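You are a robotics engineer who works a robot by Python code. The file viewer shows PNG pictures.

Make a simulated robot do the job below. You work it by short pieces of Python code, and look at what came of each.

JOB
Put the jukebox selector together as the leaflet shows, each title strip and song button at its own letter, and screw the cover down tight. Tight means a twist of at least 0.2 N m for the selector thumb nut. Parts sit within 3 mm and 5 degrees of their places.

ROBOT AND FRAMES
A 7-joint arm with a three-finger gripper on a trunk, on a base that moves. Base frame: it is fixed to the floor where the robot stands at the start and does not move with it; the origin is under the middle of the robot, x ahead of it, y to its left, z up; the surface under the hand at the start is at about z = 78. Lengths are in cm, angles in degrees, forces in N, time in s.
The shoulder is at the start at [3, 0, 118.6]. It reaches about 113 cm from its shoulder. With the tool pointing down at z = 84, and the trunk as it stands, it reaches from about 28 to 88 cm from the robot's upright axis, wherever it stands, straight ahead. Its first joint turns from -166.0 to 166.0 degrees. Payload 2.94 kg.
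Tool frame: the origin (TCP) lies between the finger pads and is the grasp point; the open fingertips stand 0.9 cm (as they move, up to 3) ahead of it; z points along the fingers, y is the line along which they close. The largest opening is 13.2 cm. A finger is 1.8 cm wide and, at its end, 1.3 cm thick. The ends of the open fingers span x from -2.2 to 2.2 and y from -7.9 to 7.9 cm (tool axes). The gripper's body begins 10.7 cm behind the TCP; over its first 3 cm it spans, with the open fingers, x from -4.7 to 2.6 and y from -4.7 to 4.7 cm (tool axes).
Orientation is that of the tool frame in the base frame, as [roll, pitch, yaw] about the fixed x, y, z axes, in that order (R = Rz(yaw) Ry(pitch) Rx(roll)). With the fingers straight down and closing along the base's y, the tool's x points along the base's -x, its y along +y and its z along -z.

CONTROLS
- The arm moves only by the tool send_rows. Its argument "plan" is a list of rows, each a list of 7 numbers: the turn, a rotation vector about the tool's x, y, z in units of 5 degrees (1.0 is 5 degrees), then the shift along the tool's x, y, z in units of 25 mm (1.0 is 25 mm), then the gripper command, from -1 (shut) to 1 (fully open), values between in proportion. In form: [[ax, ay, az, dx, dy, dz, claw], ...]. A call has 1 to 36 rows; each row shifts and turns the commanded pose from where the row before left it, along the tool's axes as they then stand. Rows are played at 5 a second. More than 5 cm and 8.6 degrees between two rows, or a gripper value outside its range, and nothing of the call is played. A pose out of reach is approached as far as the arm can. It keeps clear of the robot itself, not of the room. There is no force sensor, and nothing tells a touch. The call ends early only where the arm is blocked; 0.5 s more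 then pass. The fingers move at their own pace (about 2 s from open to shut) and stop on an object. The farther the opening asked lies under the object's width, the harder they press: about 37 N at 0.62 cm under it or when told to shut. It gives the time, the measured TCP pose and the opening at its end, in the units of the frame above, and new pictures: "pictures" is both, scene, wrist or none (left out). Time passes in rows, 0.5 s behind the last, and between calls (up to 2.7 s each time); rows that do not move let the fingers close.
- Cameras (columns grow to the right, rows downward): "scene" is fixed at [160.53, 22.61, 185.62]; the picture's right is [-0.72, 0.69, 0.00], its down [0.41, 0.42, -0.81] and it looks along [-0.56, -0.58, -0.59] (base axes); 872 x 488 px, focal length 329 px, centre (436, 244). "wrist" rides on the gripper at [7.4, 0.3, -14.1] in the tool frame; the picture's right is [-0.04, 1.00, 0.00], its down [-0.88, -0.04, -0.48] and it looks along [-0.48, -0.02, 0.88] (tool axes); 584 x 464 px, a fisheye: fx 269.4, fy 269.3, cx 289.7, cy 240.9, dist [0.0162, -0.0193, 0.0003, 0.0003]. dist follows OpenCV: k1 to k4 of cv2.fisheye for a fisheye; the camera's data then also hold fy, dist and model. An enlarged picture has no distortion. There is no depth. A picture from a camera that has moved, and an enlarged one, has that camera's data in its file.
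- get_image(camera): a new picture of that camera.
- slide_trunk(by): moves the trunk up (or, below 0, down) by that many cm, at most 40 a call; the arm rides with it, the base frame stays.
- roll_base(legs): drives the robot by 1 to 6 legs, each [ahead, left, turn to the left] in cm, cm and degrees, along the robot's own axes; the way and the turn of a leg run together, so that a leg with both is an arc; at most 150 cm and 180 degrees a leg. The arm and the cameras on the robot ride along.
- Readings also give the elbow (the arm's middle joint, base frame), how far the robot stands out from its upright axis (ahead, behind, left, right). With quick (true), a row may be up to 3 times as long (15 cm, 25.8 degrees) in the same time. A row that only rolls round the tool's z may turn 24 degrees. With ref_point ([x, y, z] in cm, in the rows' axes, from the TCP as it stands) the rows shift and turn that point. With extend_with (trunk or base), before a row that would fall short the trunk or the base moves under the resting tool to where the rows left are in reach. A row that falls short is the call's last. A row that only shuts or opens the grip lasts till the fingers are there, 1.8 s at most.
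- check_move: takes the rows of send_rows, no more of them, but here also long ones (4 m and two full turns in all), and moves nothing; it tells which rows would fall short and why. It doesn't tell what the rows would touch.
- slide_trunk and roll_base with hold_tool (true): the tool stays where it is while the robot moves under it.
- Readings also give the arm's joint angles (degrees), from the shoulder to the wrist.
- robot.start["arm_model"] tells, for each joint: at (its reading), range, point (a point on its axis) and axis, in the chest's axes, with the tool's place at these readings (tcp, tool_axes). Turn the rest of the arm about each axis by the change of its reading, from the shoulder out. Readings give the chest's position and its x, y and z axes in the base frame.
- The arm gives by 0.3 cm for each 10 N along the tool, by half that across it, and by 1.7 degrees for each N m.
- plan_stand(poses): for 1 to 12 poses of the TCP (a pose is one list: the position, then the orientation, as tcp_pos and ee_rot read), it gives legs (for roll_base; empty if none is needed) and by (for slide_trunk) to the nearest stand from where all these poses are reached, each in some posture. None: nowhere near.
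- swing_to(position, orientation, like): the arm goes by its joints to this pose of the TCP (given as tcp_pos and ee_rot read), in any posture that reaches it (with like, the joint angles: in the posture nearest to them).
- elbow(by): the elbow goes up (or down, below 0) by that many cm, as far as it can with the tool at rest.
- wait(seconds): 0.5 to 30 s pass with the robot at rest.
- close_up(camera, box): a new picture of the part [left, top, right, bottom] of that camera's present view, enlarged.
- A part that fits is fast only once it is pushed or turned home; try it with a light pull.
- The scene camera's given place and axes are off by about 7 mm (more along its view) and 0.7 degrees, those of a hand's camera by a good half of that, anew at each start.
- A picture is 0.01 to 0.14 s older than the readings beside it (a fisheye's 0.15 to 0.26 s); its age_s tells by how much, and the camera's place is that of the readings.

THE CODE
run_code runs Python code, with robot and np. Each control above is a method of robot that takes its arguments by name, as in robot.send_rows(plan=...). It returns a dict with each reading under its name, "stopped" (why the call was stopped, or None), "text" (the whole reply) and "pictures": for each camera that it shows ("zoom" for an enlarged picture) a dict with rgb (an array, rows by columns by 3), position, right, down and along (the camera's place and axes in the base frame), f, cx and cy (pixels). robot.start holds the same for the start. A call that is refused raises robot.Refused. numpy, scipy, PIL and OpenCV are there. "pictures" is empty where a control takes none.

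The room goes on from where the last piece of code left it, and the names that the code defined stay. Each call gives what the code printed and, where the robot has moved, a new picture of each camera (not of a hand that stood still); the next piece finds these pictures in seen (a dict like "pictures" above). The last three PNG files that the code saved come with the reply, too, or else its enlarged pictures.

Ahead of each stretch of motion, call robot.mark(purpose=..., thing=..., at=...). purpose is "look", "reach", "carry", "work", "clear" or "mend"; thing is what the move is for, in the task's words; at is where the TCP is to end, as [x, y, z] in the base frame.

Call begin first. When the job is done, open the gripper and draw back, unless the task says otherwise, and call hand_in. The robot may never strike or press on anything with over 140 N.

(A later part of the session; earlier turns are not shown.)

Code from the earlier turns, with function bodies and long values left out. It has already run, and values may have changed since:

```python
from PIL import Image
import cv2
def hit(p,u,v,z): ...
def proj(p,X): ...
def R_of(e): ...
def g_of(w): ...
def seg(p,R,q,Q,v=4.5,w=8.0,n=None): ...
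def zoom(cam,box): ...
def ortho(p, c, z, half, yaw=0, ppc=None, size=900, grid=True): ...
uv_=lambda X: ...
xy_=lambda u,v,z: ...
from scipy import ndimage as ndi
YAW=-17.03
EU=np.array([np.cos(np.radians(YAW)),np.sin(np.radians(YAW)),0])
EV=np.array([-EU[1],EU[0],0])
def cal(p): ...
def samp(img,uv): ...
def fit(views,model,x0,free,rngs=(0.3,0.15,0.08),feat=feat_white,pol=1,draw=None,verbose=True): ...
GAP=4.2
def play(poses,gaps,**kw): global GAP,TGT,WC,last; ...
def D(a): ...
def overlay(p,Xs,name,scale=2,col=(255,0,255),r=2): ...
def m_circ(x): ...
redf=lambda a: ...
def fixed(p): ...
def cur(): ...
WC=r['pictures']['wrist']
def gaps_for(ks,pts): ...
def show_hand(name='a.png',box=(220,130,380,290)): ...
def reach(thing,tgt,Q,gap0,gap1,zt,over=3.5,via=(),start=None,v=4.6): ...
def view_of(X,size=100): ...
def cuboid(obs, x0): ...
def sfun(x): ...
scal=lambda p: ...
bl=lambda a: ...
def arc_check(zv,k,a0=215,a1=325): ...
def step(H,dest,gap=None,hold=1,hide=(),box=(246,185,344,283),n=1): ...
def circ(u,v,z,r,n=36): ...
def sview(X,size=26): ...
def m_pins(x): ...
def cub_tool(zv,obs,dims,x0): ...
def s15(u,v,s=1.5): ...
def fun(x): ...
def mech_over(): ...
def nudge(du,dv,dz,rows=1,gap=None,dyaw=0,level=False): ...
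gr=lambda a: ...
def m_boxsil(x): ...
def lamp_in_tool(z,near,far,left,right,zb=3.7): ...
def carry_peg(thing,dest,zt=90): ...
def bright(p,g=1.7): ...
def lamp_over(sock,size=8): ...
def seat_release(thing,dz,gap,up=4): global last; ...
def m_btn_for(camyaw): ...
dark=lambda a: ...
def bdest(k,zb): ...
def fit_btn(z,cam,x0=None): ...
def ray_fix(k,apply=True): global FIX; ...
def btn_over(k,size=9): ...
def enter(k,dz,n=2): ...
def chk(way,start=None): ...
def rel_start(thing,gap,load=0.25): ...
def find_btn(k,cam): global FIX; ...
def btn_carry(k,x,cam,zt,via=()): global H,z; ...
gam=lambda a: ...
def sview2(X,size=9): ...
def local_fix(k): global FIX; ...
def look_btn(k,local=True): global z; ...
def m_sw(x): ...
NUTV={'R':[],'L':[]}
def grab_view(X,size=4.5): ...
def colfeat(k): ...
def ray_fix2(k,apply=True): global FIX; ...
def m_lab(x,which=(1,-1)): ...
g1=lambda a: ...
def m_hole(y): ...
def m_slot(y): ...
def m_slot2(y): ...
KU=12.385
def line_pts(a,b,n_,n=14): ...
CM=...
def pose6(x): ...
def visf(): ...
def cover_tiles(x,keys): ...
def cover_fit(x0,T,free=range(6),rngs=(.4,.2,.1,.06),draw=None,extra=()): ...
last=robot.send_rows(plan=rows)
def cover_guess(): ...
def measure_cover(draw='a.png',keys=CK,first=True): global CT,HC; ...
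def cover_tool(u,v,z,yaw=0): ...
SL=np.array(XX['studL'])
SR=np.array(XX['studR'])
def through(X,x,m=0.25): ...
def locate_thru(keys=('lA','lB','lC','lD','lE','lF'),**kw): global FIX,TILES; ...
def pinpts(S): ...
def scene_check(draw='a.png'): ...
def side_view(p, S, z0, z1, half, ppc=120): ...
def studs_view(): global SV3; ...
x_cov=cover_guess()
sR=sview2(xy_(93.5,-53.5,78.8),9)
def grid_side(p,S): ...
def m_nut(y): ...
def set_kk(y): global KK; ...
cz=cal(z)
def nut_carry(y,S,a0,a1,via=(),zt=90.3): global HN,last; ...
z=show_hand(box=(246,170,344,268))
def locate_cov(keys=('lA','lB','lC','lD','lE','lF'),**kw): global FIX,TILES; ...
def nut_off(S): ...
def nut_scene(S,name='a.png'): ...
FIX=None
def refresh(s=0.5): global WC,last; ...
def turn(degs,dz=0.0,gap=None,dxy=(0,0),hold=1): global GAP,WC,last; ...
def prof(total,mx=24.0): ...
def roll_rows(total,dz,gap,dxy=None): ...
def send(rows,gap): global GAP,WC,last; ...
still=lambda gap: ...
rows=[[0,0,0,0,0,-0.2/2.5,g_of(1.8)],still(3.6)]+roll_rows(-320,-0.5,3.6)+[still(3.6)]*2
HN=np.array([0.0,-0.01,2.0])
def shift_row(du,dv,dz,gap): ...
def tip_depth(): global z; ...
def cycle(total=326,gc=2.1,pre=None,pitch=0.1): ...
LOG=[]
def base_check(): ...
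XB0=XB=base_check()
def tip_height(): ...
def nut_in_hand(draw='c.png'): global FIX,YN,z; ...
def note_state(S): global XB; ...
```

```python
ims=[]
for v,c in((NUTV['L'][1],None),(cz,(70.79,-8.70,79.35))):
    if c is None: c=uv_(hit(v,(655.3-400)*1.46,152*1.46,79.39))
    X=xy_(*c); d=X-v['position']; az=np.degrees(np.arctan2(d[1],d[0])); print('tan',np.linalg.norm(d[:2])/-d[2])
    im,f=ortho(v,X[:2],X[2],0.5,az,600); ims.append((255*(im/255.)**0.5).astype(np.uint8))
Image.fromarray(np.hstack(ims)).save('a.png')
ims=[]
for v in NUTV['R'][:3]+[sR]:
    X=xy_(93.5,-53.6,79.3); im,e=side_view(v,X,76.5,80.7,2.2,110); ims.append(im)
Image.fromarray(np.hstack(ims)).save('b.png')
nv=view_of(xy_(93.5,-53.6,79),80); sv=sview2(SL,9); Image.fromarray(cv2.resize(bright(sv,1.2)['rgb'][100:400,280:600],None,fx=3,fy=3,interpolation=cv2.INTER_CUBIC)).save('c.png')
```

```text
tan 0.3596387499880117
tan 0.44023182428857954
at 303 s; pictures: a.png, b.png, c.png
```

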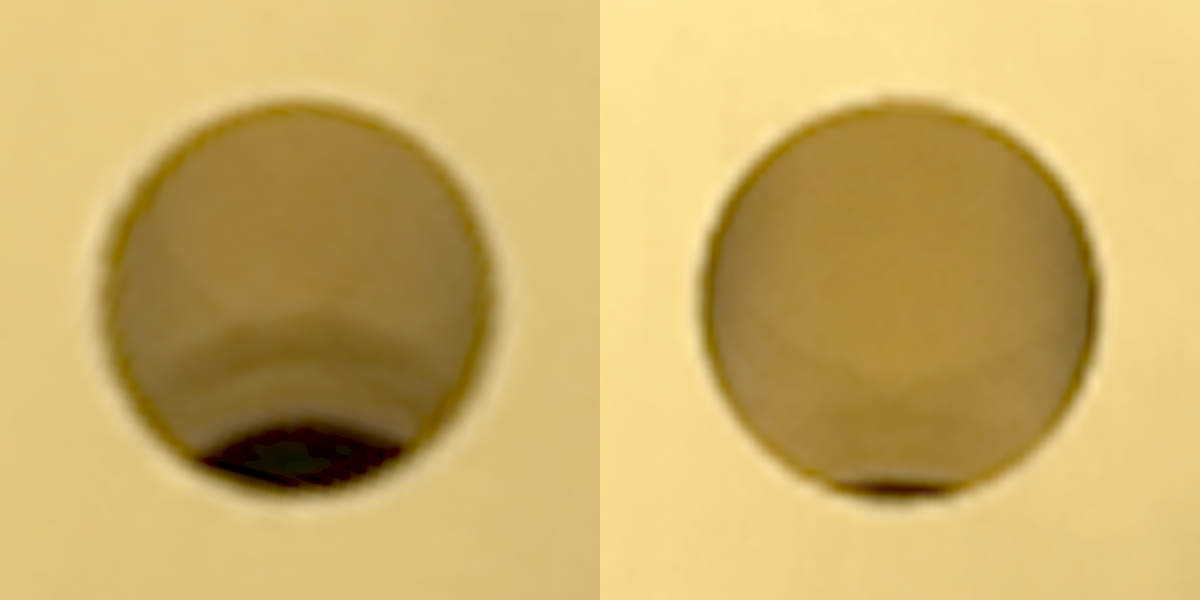

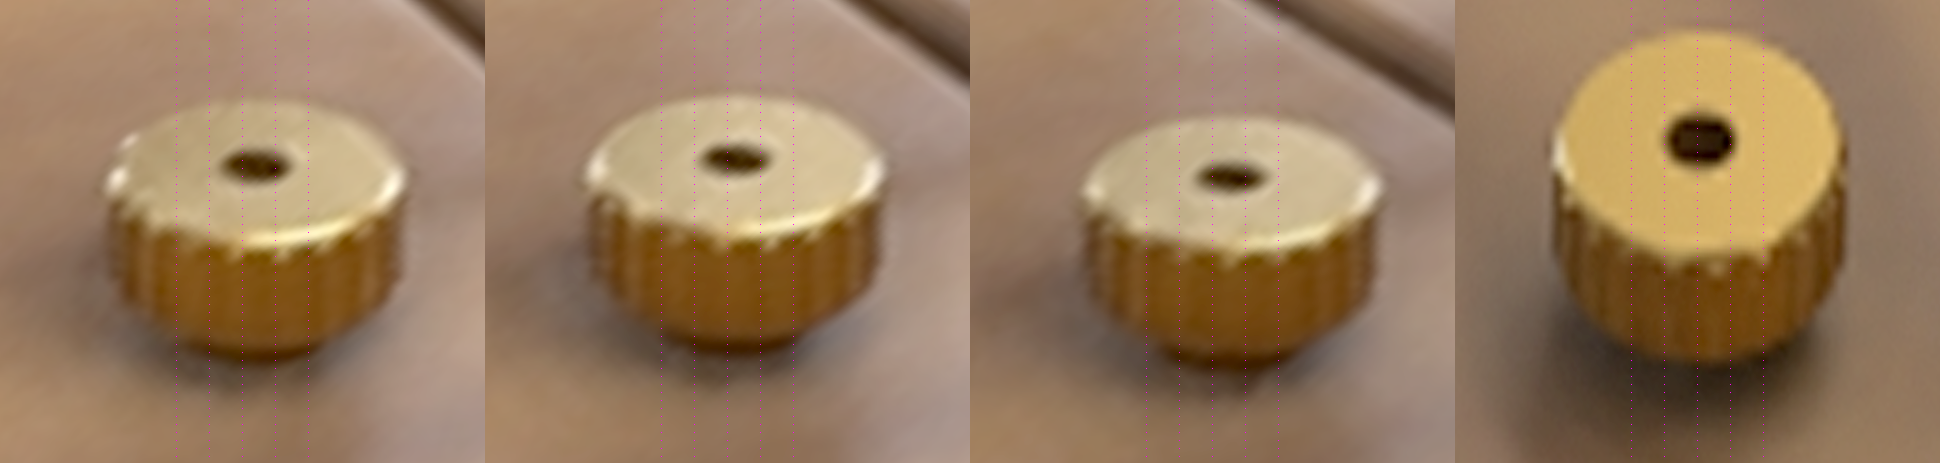

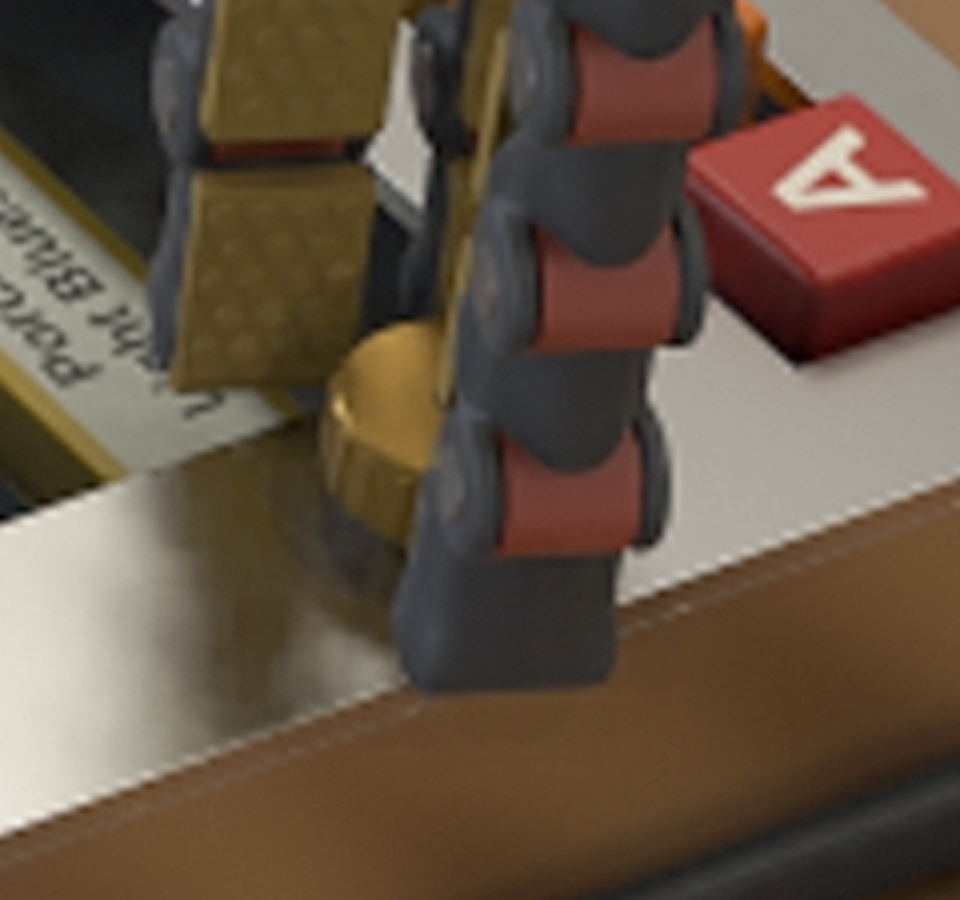

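```python
def rib_phase():
    cz=cal(z); c=xy_(*YN[:3]); d=cz['position']-c; a0=np.arctan2(d[1],d[0]); a=a0+np.radians(np.arange(-40,40,0.25))
    best=None
    for r,dz in((1.31,-0.08),(1.32,-0.12),(1.30,-0.1),(1.33,-0.1),(1.31,-0.16)):
        X=c+np.stack([r*np.cos(a),r*np.sin(a),dz+0*a],1); b=samp(g1(cz['rgb']),proj(cz,X)); b=b-ndi.uniform_filter1d(b,80)
        s=(b*np.exp(1j*18*a)).sum()
        if best is None or abs(s)>abs(best): best=s
    return round((np.degrees(np.angle(best))/18)%20,1),round(abs(best))
refresh(); nut_in_hand(None); print('ribs (world deg mod 20)',rib_phase()); locate_cov(); z0=z['rgb'].copy()
robot.mark(purpose='work',thing='selector thumb nut',at=np.r_[SL[:2],86.75].tolist())
rows=[shift_row(0,0,0.3,3.6),still(1.5),still(1.5)]+[[0,0,d/5,0,0,0,g_of(1.5)] for d in(4,7,7,7,7,7,5,3)]+[still(1.5)]*3
send(rows,1.5)
nut_in_hand(None); print('ribs',rib_phase()); locate_cov(); XB=base_check()
Image.fromarray(np.hstack([z0,z['rgb']])).save('a.png')
```

```text
t 303.7 [ 61.35 -22.13  86.53]
nut in tool [-0.05  0.02  1.66] tip (np.float64(-0.08817265297382802), 0.12368888888888889)
ribs (world deg mod 20) (np.float64(0.0), 0)
loc rot [0.12 0.02 0.05] shift uvz [ 0.14 -0.17 -0.12] {'lA': '40/40', 'lB': '40/40', 'lC': '26/26', 'lD': '40/40', 'lE': '40/40', 'lF': '28/28'}
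tool [ 61.12 -22.4   86.35] tilt [-0.02  0.14]
t 307.1 read [ 61.25 -22.24  86.74] rot [179.6, -0.1, -86.6] gap 2.42 stopped None j [23.0, 7.2, 43.7, 109.6, -0.7, 19.6, -115.7]
nut in tool [ 0.01 -0.    2.15] tip (np.float64(-0.07832773828631441), 0.12364444444444445)
ribs (np.float64(0.0), 0)
loc rot [0.01 0.01 0.09] shift uvz [ 0.14 -0.25 -0.05] {'lA': '40/40', 'lB': '40/40', 'lC': '40/40', 'lD': '19/19', 'lE': '25/25', 'lF': '36/36'}
tool [ 61.07 -22.28  86.68] tilt [0.36 0.25]
base [ 61.12 -33.2    0.26]
at 307 s; pictures: scene, wrist, a.png
```

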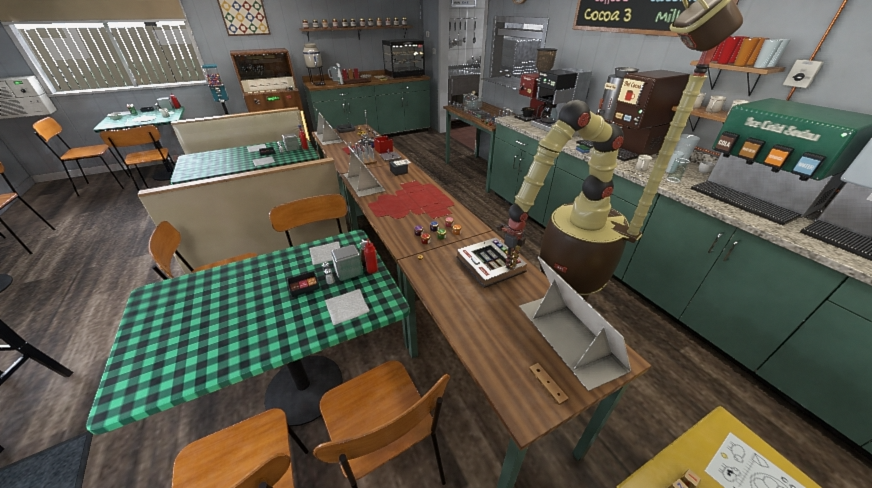

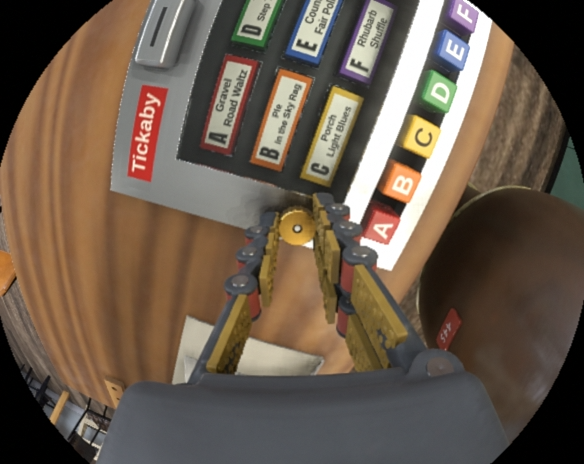

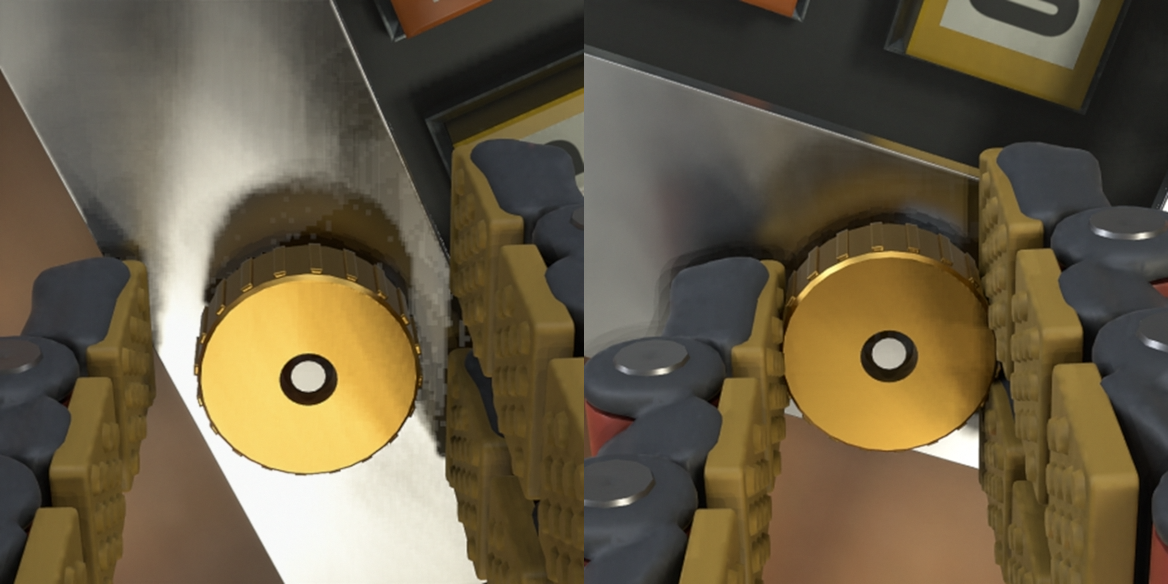

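```python
def rib_phase():
    cz=cal(z); c=xy_(*YN[:3]); d=cz['position']-c; a0=np.arctan2(d[1],d[0]); a=a0+np.radians(np.arange(-40,40,0.25))
    rs=np.arange(1.29,1.36,0.01)
    X=c+np.stack([rs[:,None]*np.cos(a),rs[:,None]*np.sin(a),-0.1+0*a*rs[:,None]],-1); m=proj(cz,X).astype(np.float32)
    b=cv2.remap(g1(cz['rgb']),m[...,0],m[...,1],cv2.INTER_LINEAR); b=b-ndi.uniform_filter1d(b,80,axis=1)
    s=(np.abs(b)*np.exp(1j*18*a)).sum(); s2=(b*np.exp(1j*18*a)).sum()
    return round((np.degrees(np.angle(s))/18)%20,1),round(abs(s)),round((np.degrees(np.angle(s2))/18)%20,1),round(abs(s2))
nut_in_hand(None); print('ribs',rib_phase()); z0=z['rgb'].copy()
rows=[[0,0,d/5,0,0,0,g_of(1.5)] for d in(4,7,7,7,5)]+[still(1.5)]*2
send(rows,1.5)
nut_in_hand(None); print('ribs',rib_phase()); XB=base_check()
Image.fromarray(np.hstack([z0,z['rgb']])).save('a.png')
```

```text
nut in tool [ 0.01 -0.    2.16] tip (np.float64(-0.07735417131466524), 0.12417777777777778)
ribs (np.float64(14.6), 2532, np.float64(16.2), 7199)
t 308.6 read [ 61.16 -22.29  86.76] rot [179.7, -0.2, -116.3] gap 2.42 stopped None j [23.2, 7.2, 43.6, 109.6, -0.4, 19.7, -86.4]
nut in tool [ 0.05 -0.    1.93] tip (np.float64(-0.3323048426479912), 4.4444444444444447e-05)
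ribs (np.float64(18.2), 3943, np.float64(19.9), 8307)
base [ 61.12 -33.2    0.26]
at 309 s; pictures: scene, wrist, a.png
```

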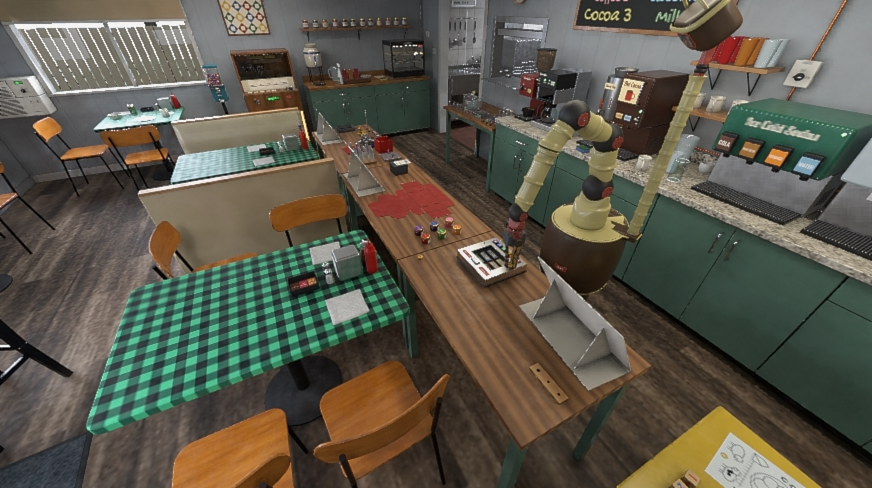

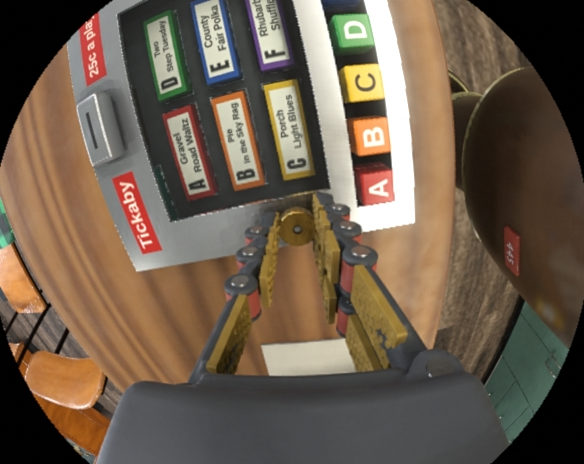

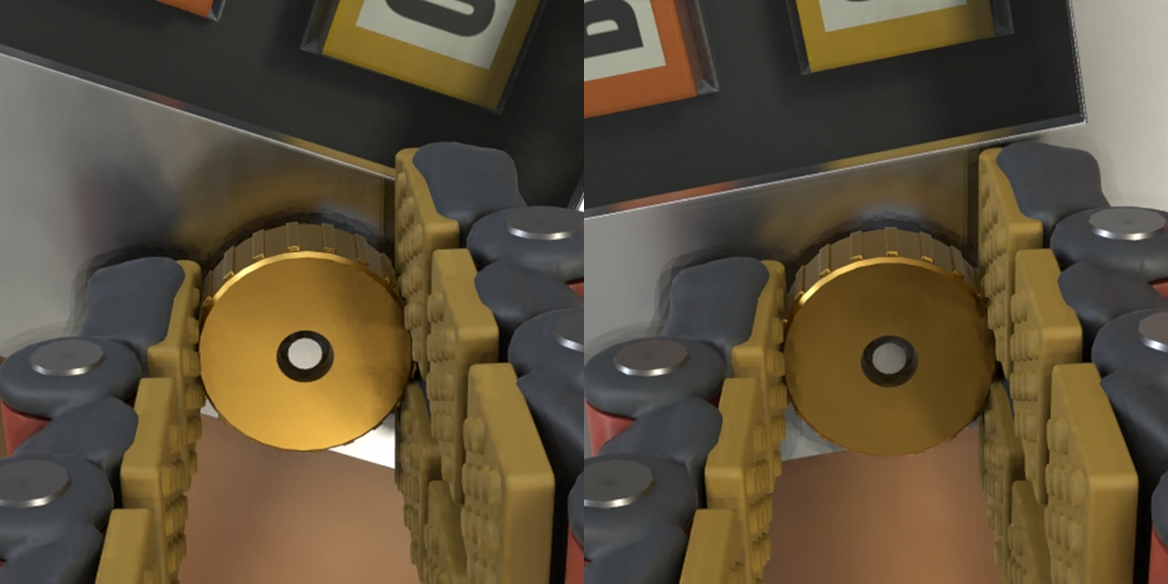

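```python
def tip_height():
    cz=cal(z); c=YN
    h=fit([cz],m_circ,[c[0],c[1],c[2],0.337],[0,1,3],feat=g1,pol=-1,rngs=(.05,.03),verbose=False)
    X=xy_(*h[:3]); d=X-cz['position']; hh=d[:2]/np.linalg.norm(d[:2]); tn=np.linalg.norm(d[:2])/-d[2]
    best=None
    for t0 in(-0.3,-0.2,-0.1):
        Y=uv_(X+np.r_[hh*tn*t0,0]); P,N=m_circ([Y[0],Y[1],h[2],0.2]); 
        def val(R_): m=proj(cz,P+N*R_).astype(np.float32)[None]; return cv2.remap(g1(cz['rgb']),m[...,0],m[...,1],cv2.INTER_LINEAR).mean()
        s=val(-0.03)-val(0.03)
        if best is None or s>best[0]: best=(s,Y)
    Y=best[1]; t=fit([cz],m_circ,[Y[0],Y[1],h[2],0.2],[0,1,3],feat=g1,pol=1,rngs=(.05,.03),verbose=False)
    return round(float((xy_(*t[:3])-X)[:2]@hh/tn),3),round(t[3],3)
nut_in_hand(None); print('ribs',rib_phase()); z0=z['rgb'].copy()
rows=[[0,0,d/5,0,0,0,g_of(1.5)] for d in(4,8,10,10,10,6,2)]+[still(1.5)]*3
send(rows,1.5)
nut_in_hand(None); print('ribs',rib_phase()); XB=base_check()
Image.fromarray(np.hstack([z0,z['rgb']])).save('a.png')
```

```text
nut in tool [ 0.05 -0.    1.94] tip (-0.083, np.float64(0.198))
ribs (np.float64(18.3), 3800, np.float64(19.9), 7974)
t 310.7 read [ 61.11 -22.27  86.75] rot [179.9, -0.6, -166.8] gap 2.42 stopped None j [23.0, 7.4, 43.6, 109.5, -0.8, 19.9, -35.4]
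nut in tool [ 0.1  -0.01  1.87] tip (-0.08, np.float64(0.196))
ribs (np.float64(16.3), 2877, np.float64(18.5), 5400)
base [ 61.12 -33.2    0.25]
at 311 s; pictures: scene, wrist, a.png
```

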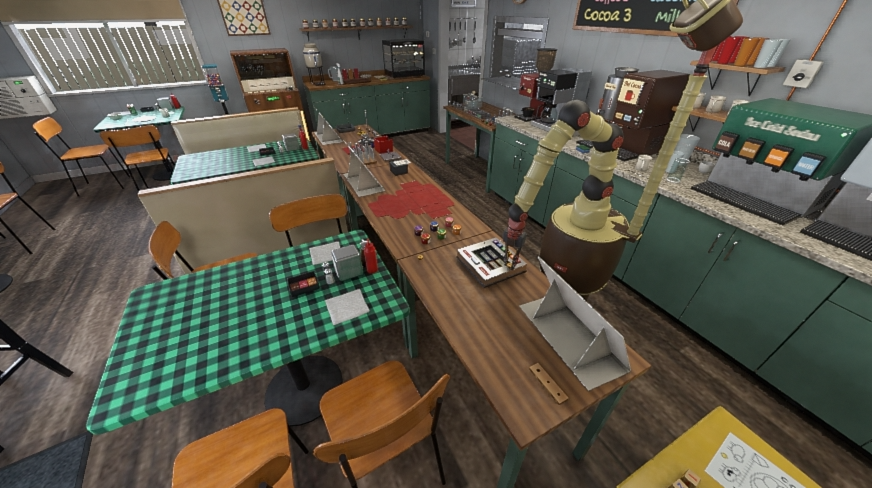

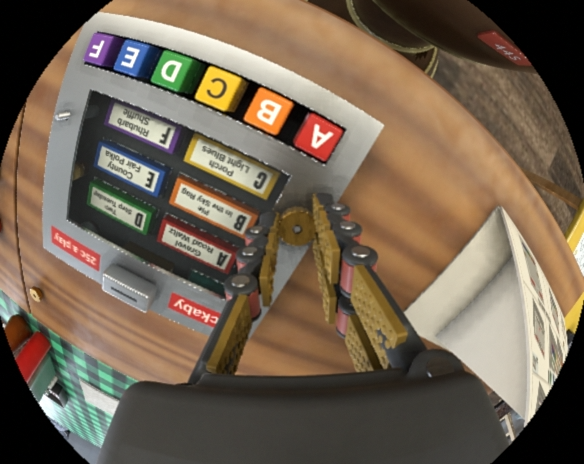

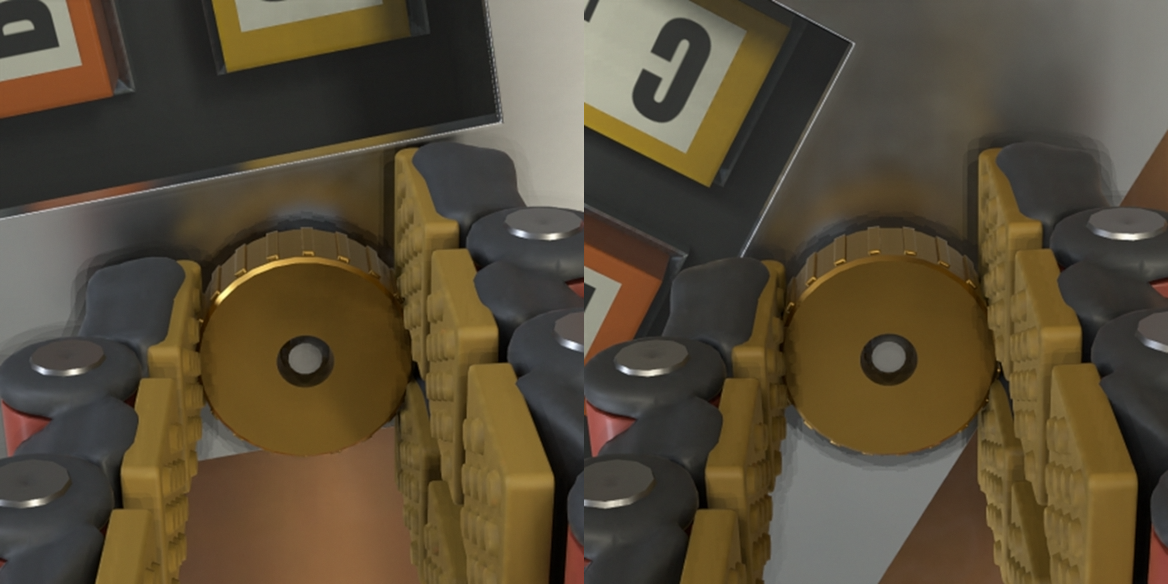

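```python
locate_cov()
s=rel_start('selector thumb nut',3.8,load=0.05)
reach('selector thumb nut',xy_(93.5,-53.6,82.7),D(132),3.8,4.0,90.5,start=s)
FIX=None; z=show_hand(box=(246,180,344,278))
```

```text
loc rot [0.01 0.14 0.22] shift uvz [-0.05 -0.19 -0.04] {'lA': '29/29', 'lB': '34/34', 'lC': '40/40', 'lD': '40/40', 'lE': '40/40', 'lF': '39/39'}
tool [ 61.18 -22.36  86.74] tilt [0.65 0.26]
released, gap 3.79 t 311.6
t 316.3 uvz [ 93.38 -53.53  83.18] err cam [-0.12  0.07  0.48] rerr [ 0.12 -0.58 -0.21] gap 3.99 stopped None j [43.4, 64.1, 14.6, 42.3, 0.7, 58.2, -158.4]
at 316 s; pictures: scene, wrist, a.png
```

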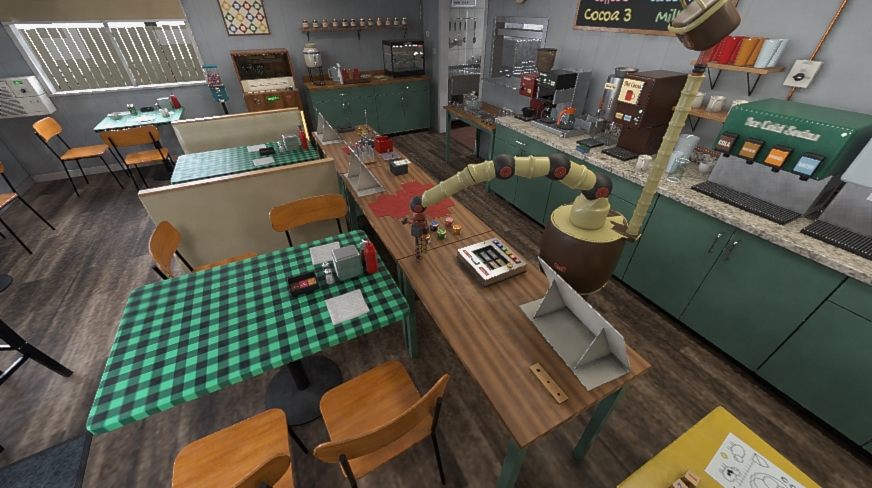

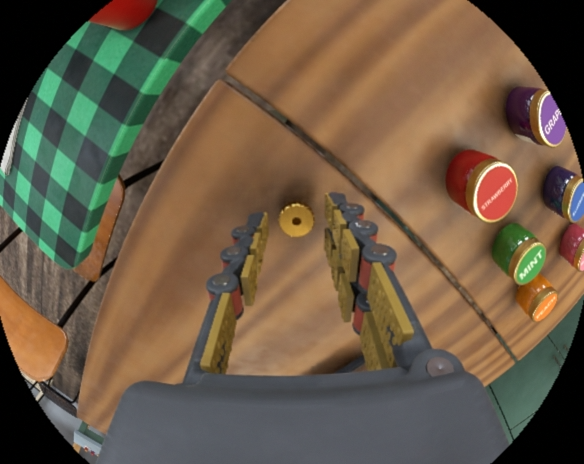

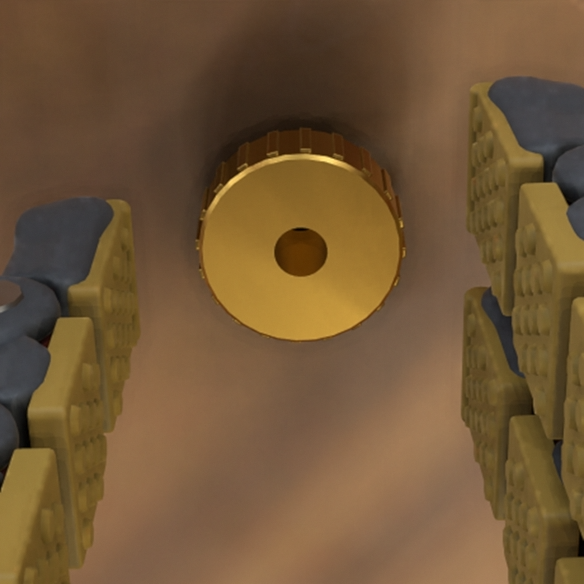

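```python
czR=cal(z); X0=uv_(hit(czR,301,252,79.5)); set_kk(X0)
y=fit([czR],m_nut,[*X0,0.337,1.25],[0,1],feat=g1,pol=0,rngs=(.12,.06))
y=fit([czR],m_nut,y,[0,1,2],feat=g1,pol=0,rngs=(.05,.04),draw='a.png')
p,R=cur(); print('tool',uv_(p),'in tool',R.inv().apply(xy_(*y[:3])-p))
tips=np.array([p+R.apply([xx,yy,3.0]) for xx,yy in[(.9,-2),(-.9,-2),(.9,-3.3),(-.9,-3.3),(2.2,2),(.4,2),(-.4,2),(-2.2,2)]])
sv=sview2(xy_(93.5,-53.6,80),9)
ring=np.vstack([m_circ([y[0],y[1],y[2],1.3])[0][::3]])
overlay(bright(sv,1.3),np.vstack([tips,ring]),'b.png',1.6,r=1.5)
```

```text
fit [ 93.38 -53.43  79.5    0.34   1.25] med res 0.08 inl 67 / 68
fit [ 93.37 -53.42  79.47   0.34   1.25] med res 0.12 inl 67 / 68
tool [ 93.38 -53.53  83.18] in tool [-0.1  -0.03  3.7 ]
at 316 s; pictures: a.png, b.png
```

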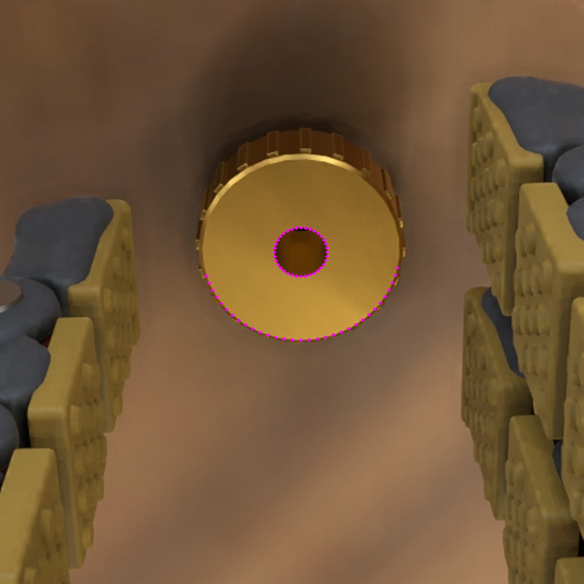

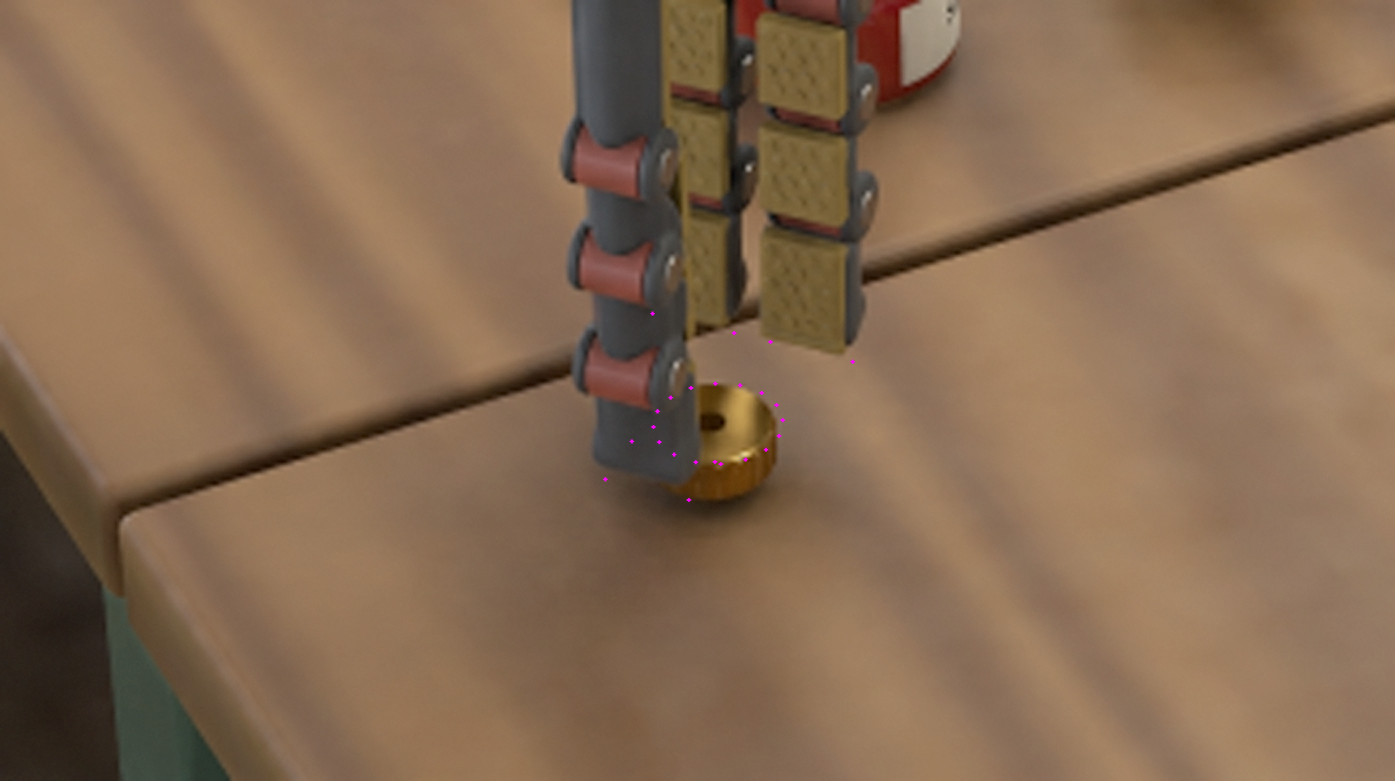

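```python
y2=y.copy(); y2[:2]-=uv_(D(132).apply([0.08,0,0]))[:2]; y2[2]+=0.12
nut_carry(y2,SR+[0,0,0.25],132,133,zt=90.6)
HN=np.array([0,0,2.0]); h=nut_in_hand(); HN=h.copy(); locate_cov()
def nut_off(S): p,R=cur(); return uv_(p+R.apply(HN+[0,0,1.5])-S)
print('nut bottom minus stud tip',nut_off(SR)); nut_scene(SR)
```

```text
gap 2.46 [ 93.48 -53.47  81.37]
t 322.0 uvz [ 61.13 -43.8   88.95] err cam [ 0.03 -0.06 -0.06] rerr [ 0.03 -0.13 -0.2 ] gap 2.46 stopped None j [49.8, 12.2, 39.9, 100.1, 0.3, 27.7, -165.7]
nut in tool [0.11 0.02 2.22] tip (-0.091, np.float64(0.201))
loc rot [ 0.05 -0.03  0.05] shift uvz [ 0.02 -0.07 -0.03] {'lA': '40/40', 'lB': '40/40', 'lD': '30/30', 'lE': '30/30'}
tool [ 61.15 -43.87  88.92] tilt [-0.13 -0.12]
nut bottom minus stud tip [ 0.12 -0.21  0.54]
expected side offset -0.22188066685640034 e [-0.8   0.61  0.  ]
at 322 s; pictures: scene, wrist, c.png, a.png
```

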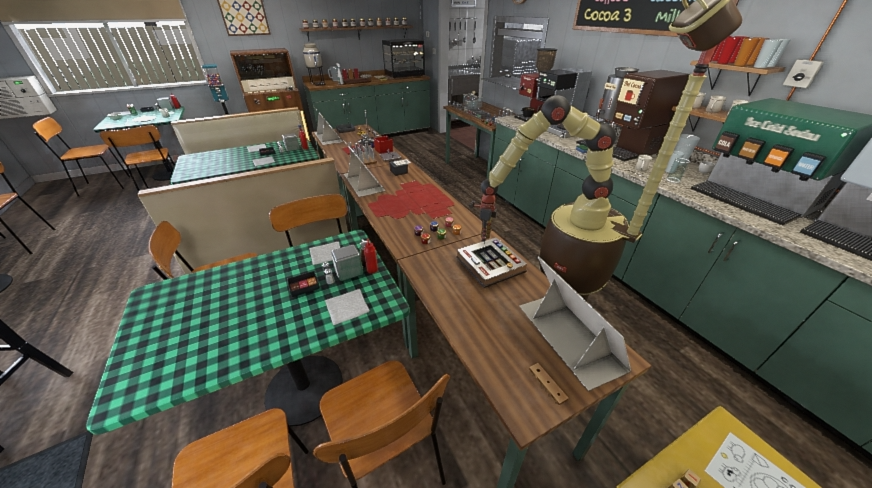

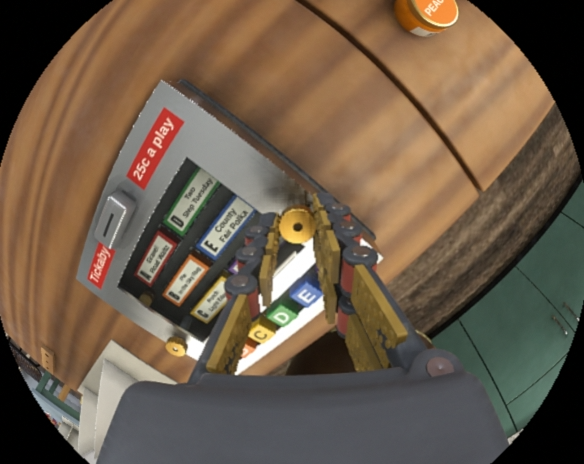

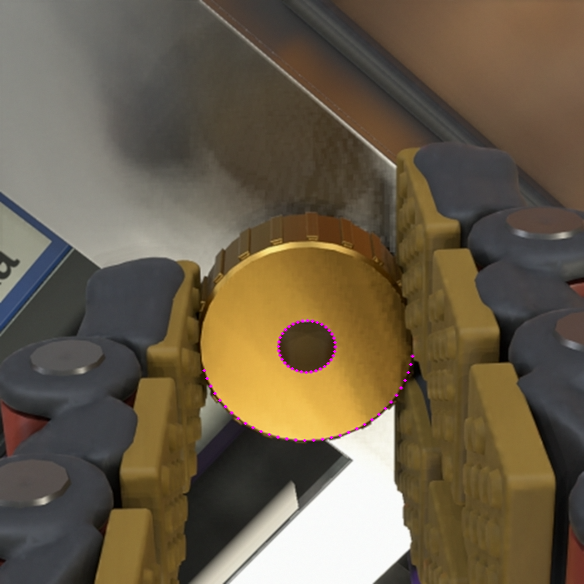

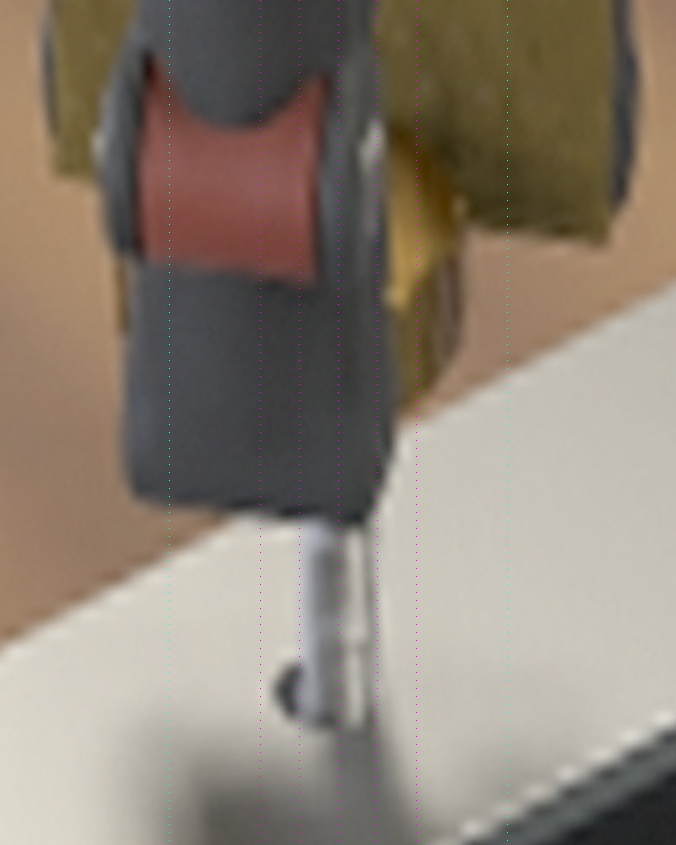

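```python
HN=np.array([0.23,0.02,1.95]); SR2=SR+0.03*EV
print(nut_off(SR2))
p,R=cur(); q=p-0.19*EU+0.31*EV+np.array([0,0,-0.55])
P=seg(p,R,q,R,n=2); play(P+[P[-1]],1.8)
locate_cov(); print('nut bottom minus stud tip',nut_off(SR2)); nut_scene(SR2)
```

```text
[ 0.2  -0.33  0.81]
t 322.8 uvz [ 60.62 -43.46  88.38] err cam [-0.33  0.1   0.01] read [ 0.07 -0.13  0.03] rerr [-0.02  0.12  0.  ] [ 0.06  0.12 -0.12] gap 2.46 stopped None j [49.7, 12.2, 40.4, 100.5, 0.4, 26.7, -165.7]
loc rot [ 0.01 -0.06 -0.02] shift uvz [ 0.27 -0.15 -0.  ] {'lA': '40/40', 'lB': '40/40', 'lD': '30/30', 'lE': '30/30'}
tool [ 60.91 -43.6   88.37] tilt [-0.08 -0.1 ]
nut bottom minus stud tip [-0.04 -0.06  0.26]
expected side offset -0.004084314340626055 e [-0.8   0.61  0.  ]
at 323 s; pictures: scene, wrist, a.png
```

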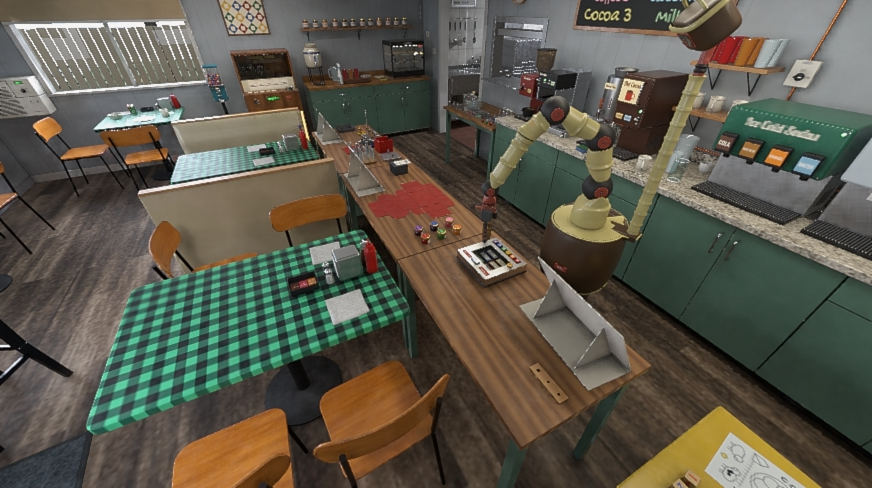

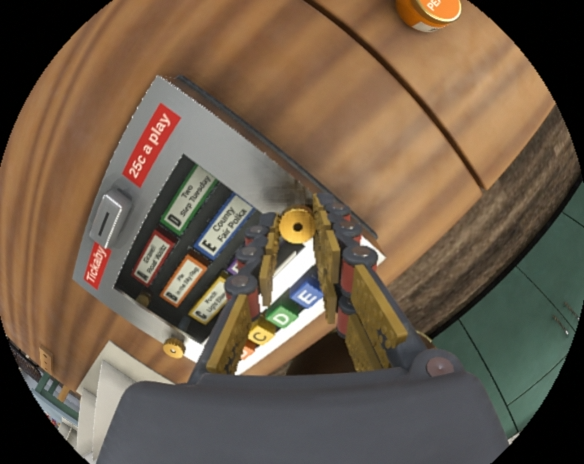

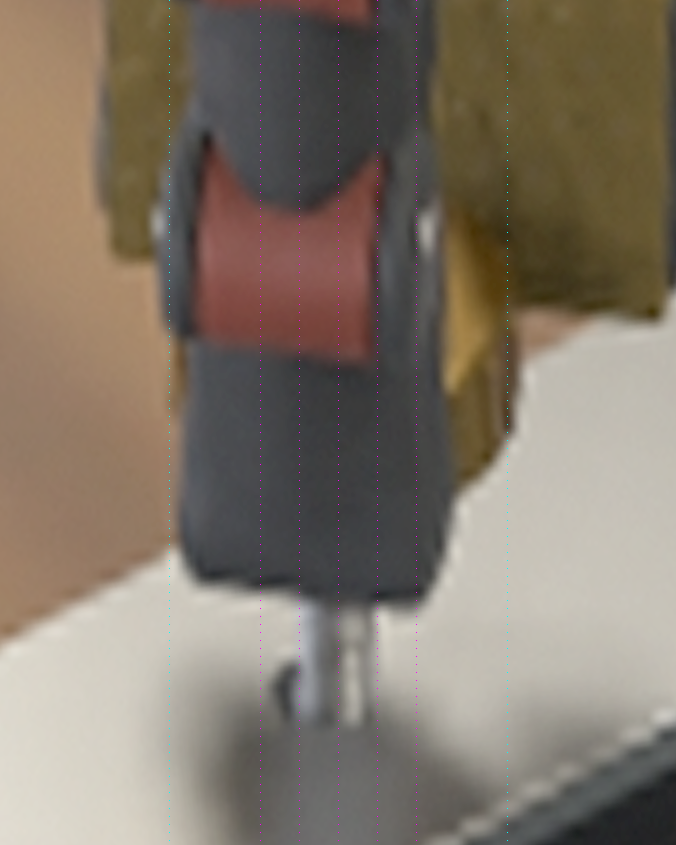

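```python
p,R=cur(); q=p+0.07*EU+0.025*EV
P=[(q-[0,0,d],R) for d in(0.1,0.3,0.55,0.8)]; play(P+[P[-1]]*2,1.8)
h=nut_in_hand(); locate_cov(); print('nut bottom minus stud tip',nut_off(SR2)); nut_scene(SR2)
```

```text
t 324.1 uvz [ 60.78 -43.41  87.56] err cam [-0.2   0.17 -0.01] read [ 0.15 -0.    0.04] rerr [-0.18 -0.13 -0.06] [-0.12 -0.26 -0.1 ] gap 2.46 stopped None j [49.6, 12.7, 41.0, 100.4, 0.4, 25.4, -165.6]
nut in tool [0.11 0.02 2.22] tip (-0.097, np.float64(0.186))
loc rot [ 0.02 -0.09  0.11] shift uvz [ 0.12 -0.1  -0.07] {'lA': '40/40', 'lB': '40/40', 'lD': '30/30', 'lE': '30/30'}
tool [ 60.92 -43.51  87.48] tilt [-0.33 -0.01]
nut bottom minus stud tip [-0.02  0.02 -0.63]
expected side offset 0.036971704083473084 e [-0.8   0.61  0.  ]
at 324 s; pictures: scene, wrist, c.png, a.png
```

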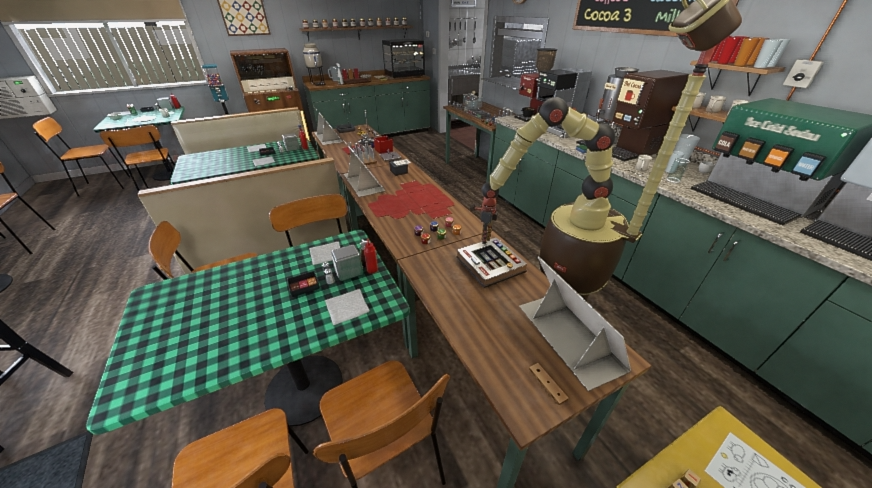

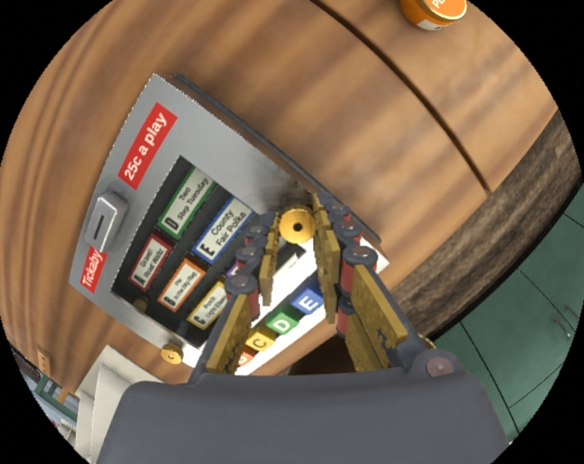

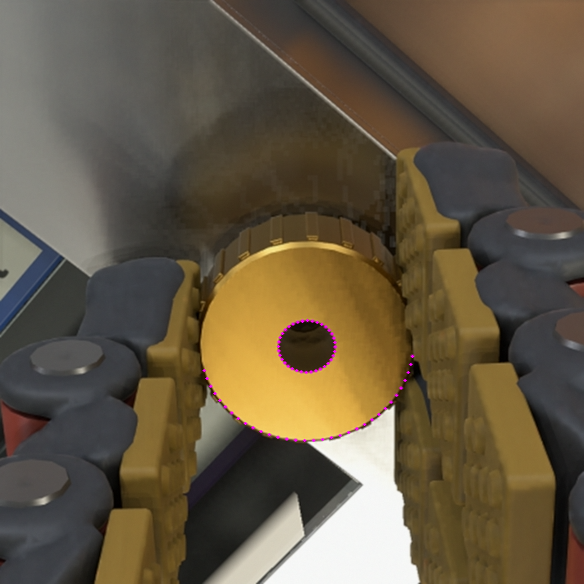

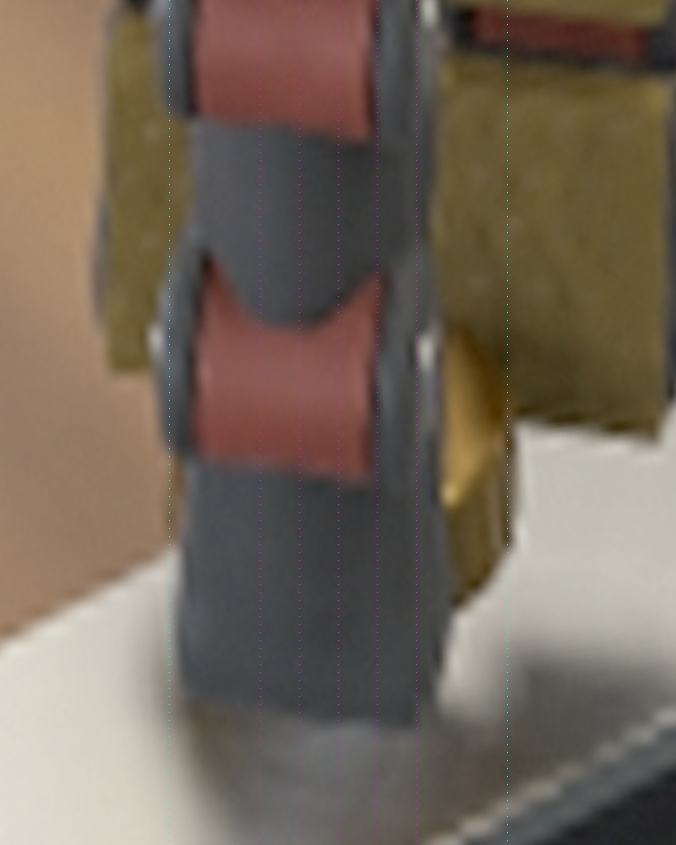

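```python
robot.mark(purpose='work',thing='selector thumb nut',at=np.r_[SR[:2],86.75].tolist())
g=g_of(1.8)
rows=[[0,0,0,0.04/2.5,0,0.3/2.5,g],[0,0,0,0.06/2.5,0,0.33/2.5,g]]+roll_rows(326,0.07,1.8)+[[0,0,0,0,0,-0.2/2.5,g],still(3.6)]+roll_rows(-326,0,3.6)+[still(3.6)]*2
print(len(rows)); send(rows,3.6)
HN=np.array([0,0,2.0]); LOG=[]
def tip_height():
    cz=cal(z); c=YN
    h=fit([cz],m_circ,[c[0],c[1],c[2],0.337],[0,1,3],feat=g1,pol=-1,rngs=(.05,.03),verbose=False)
    X=xy_(*h[:3]); d=X-cz['position']; hh=d[:2]/np.linalg.norm(d[:2]); tn=np.linalg.norm(d[:2])/-d[2]
    # far edge of the stud's flat tip, seen through the bore
    s=np.arange(-0.1,0.3,0.004); m=proj(cz,X+np.c_[s[:,None]*hh,0*s]).astype(np.float32)[None]
    b=cv2.remap(g1(cz['rgb']),m[...,0],m[...,1],cv2.INTER_LINEAR)[0]; i=np.argmin(np.gradient(ndi.gaussian_filter1d(b,2)))
    return round(float((s[i]-0.198)/tn),3)
h=note_state(SR)
```

```text
36
t 332.0 read [ 61.23 -43.42  87.05] rot [180.0, 0.1, -64.0] gap 3.61 stopped None j [49.5, 13.3, 41.6, 99.6, 0.3, 25.4, -165.6]
nut in tool [0.24 0.06 1.98] tip -0.425
base [ 61.1  -33.21   0.16]
at 332 s; pictures: scene, wrist, a.png
```

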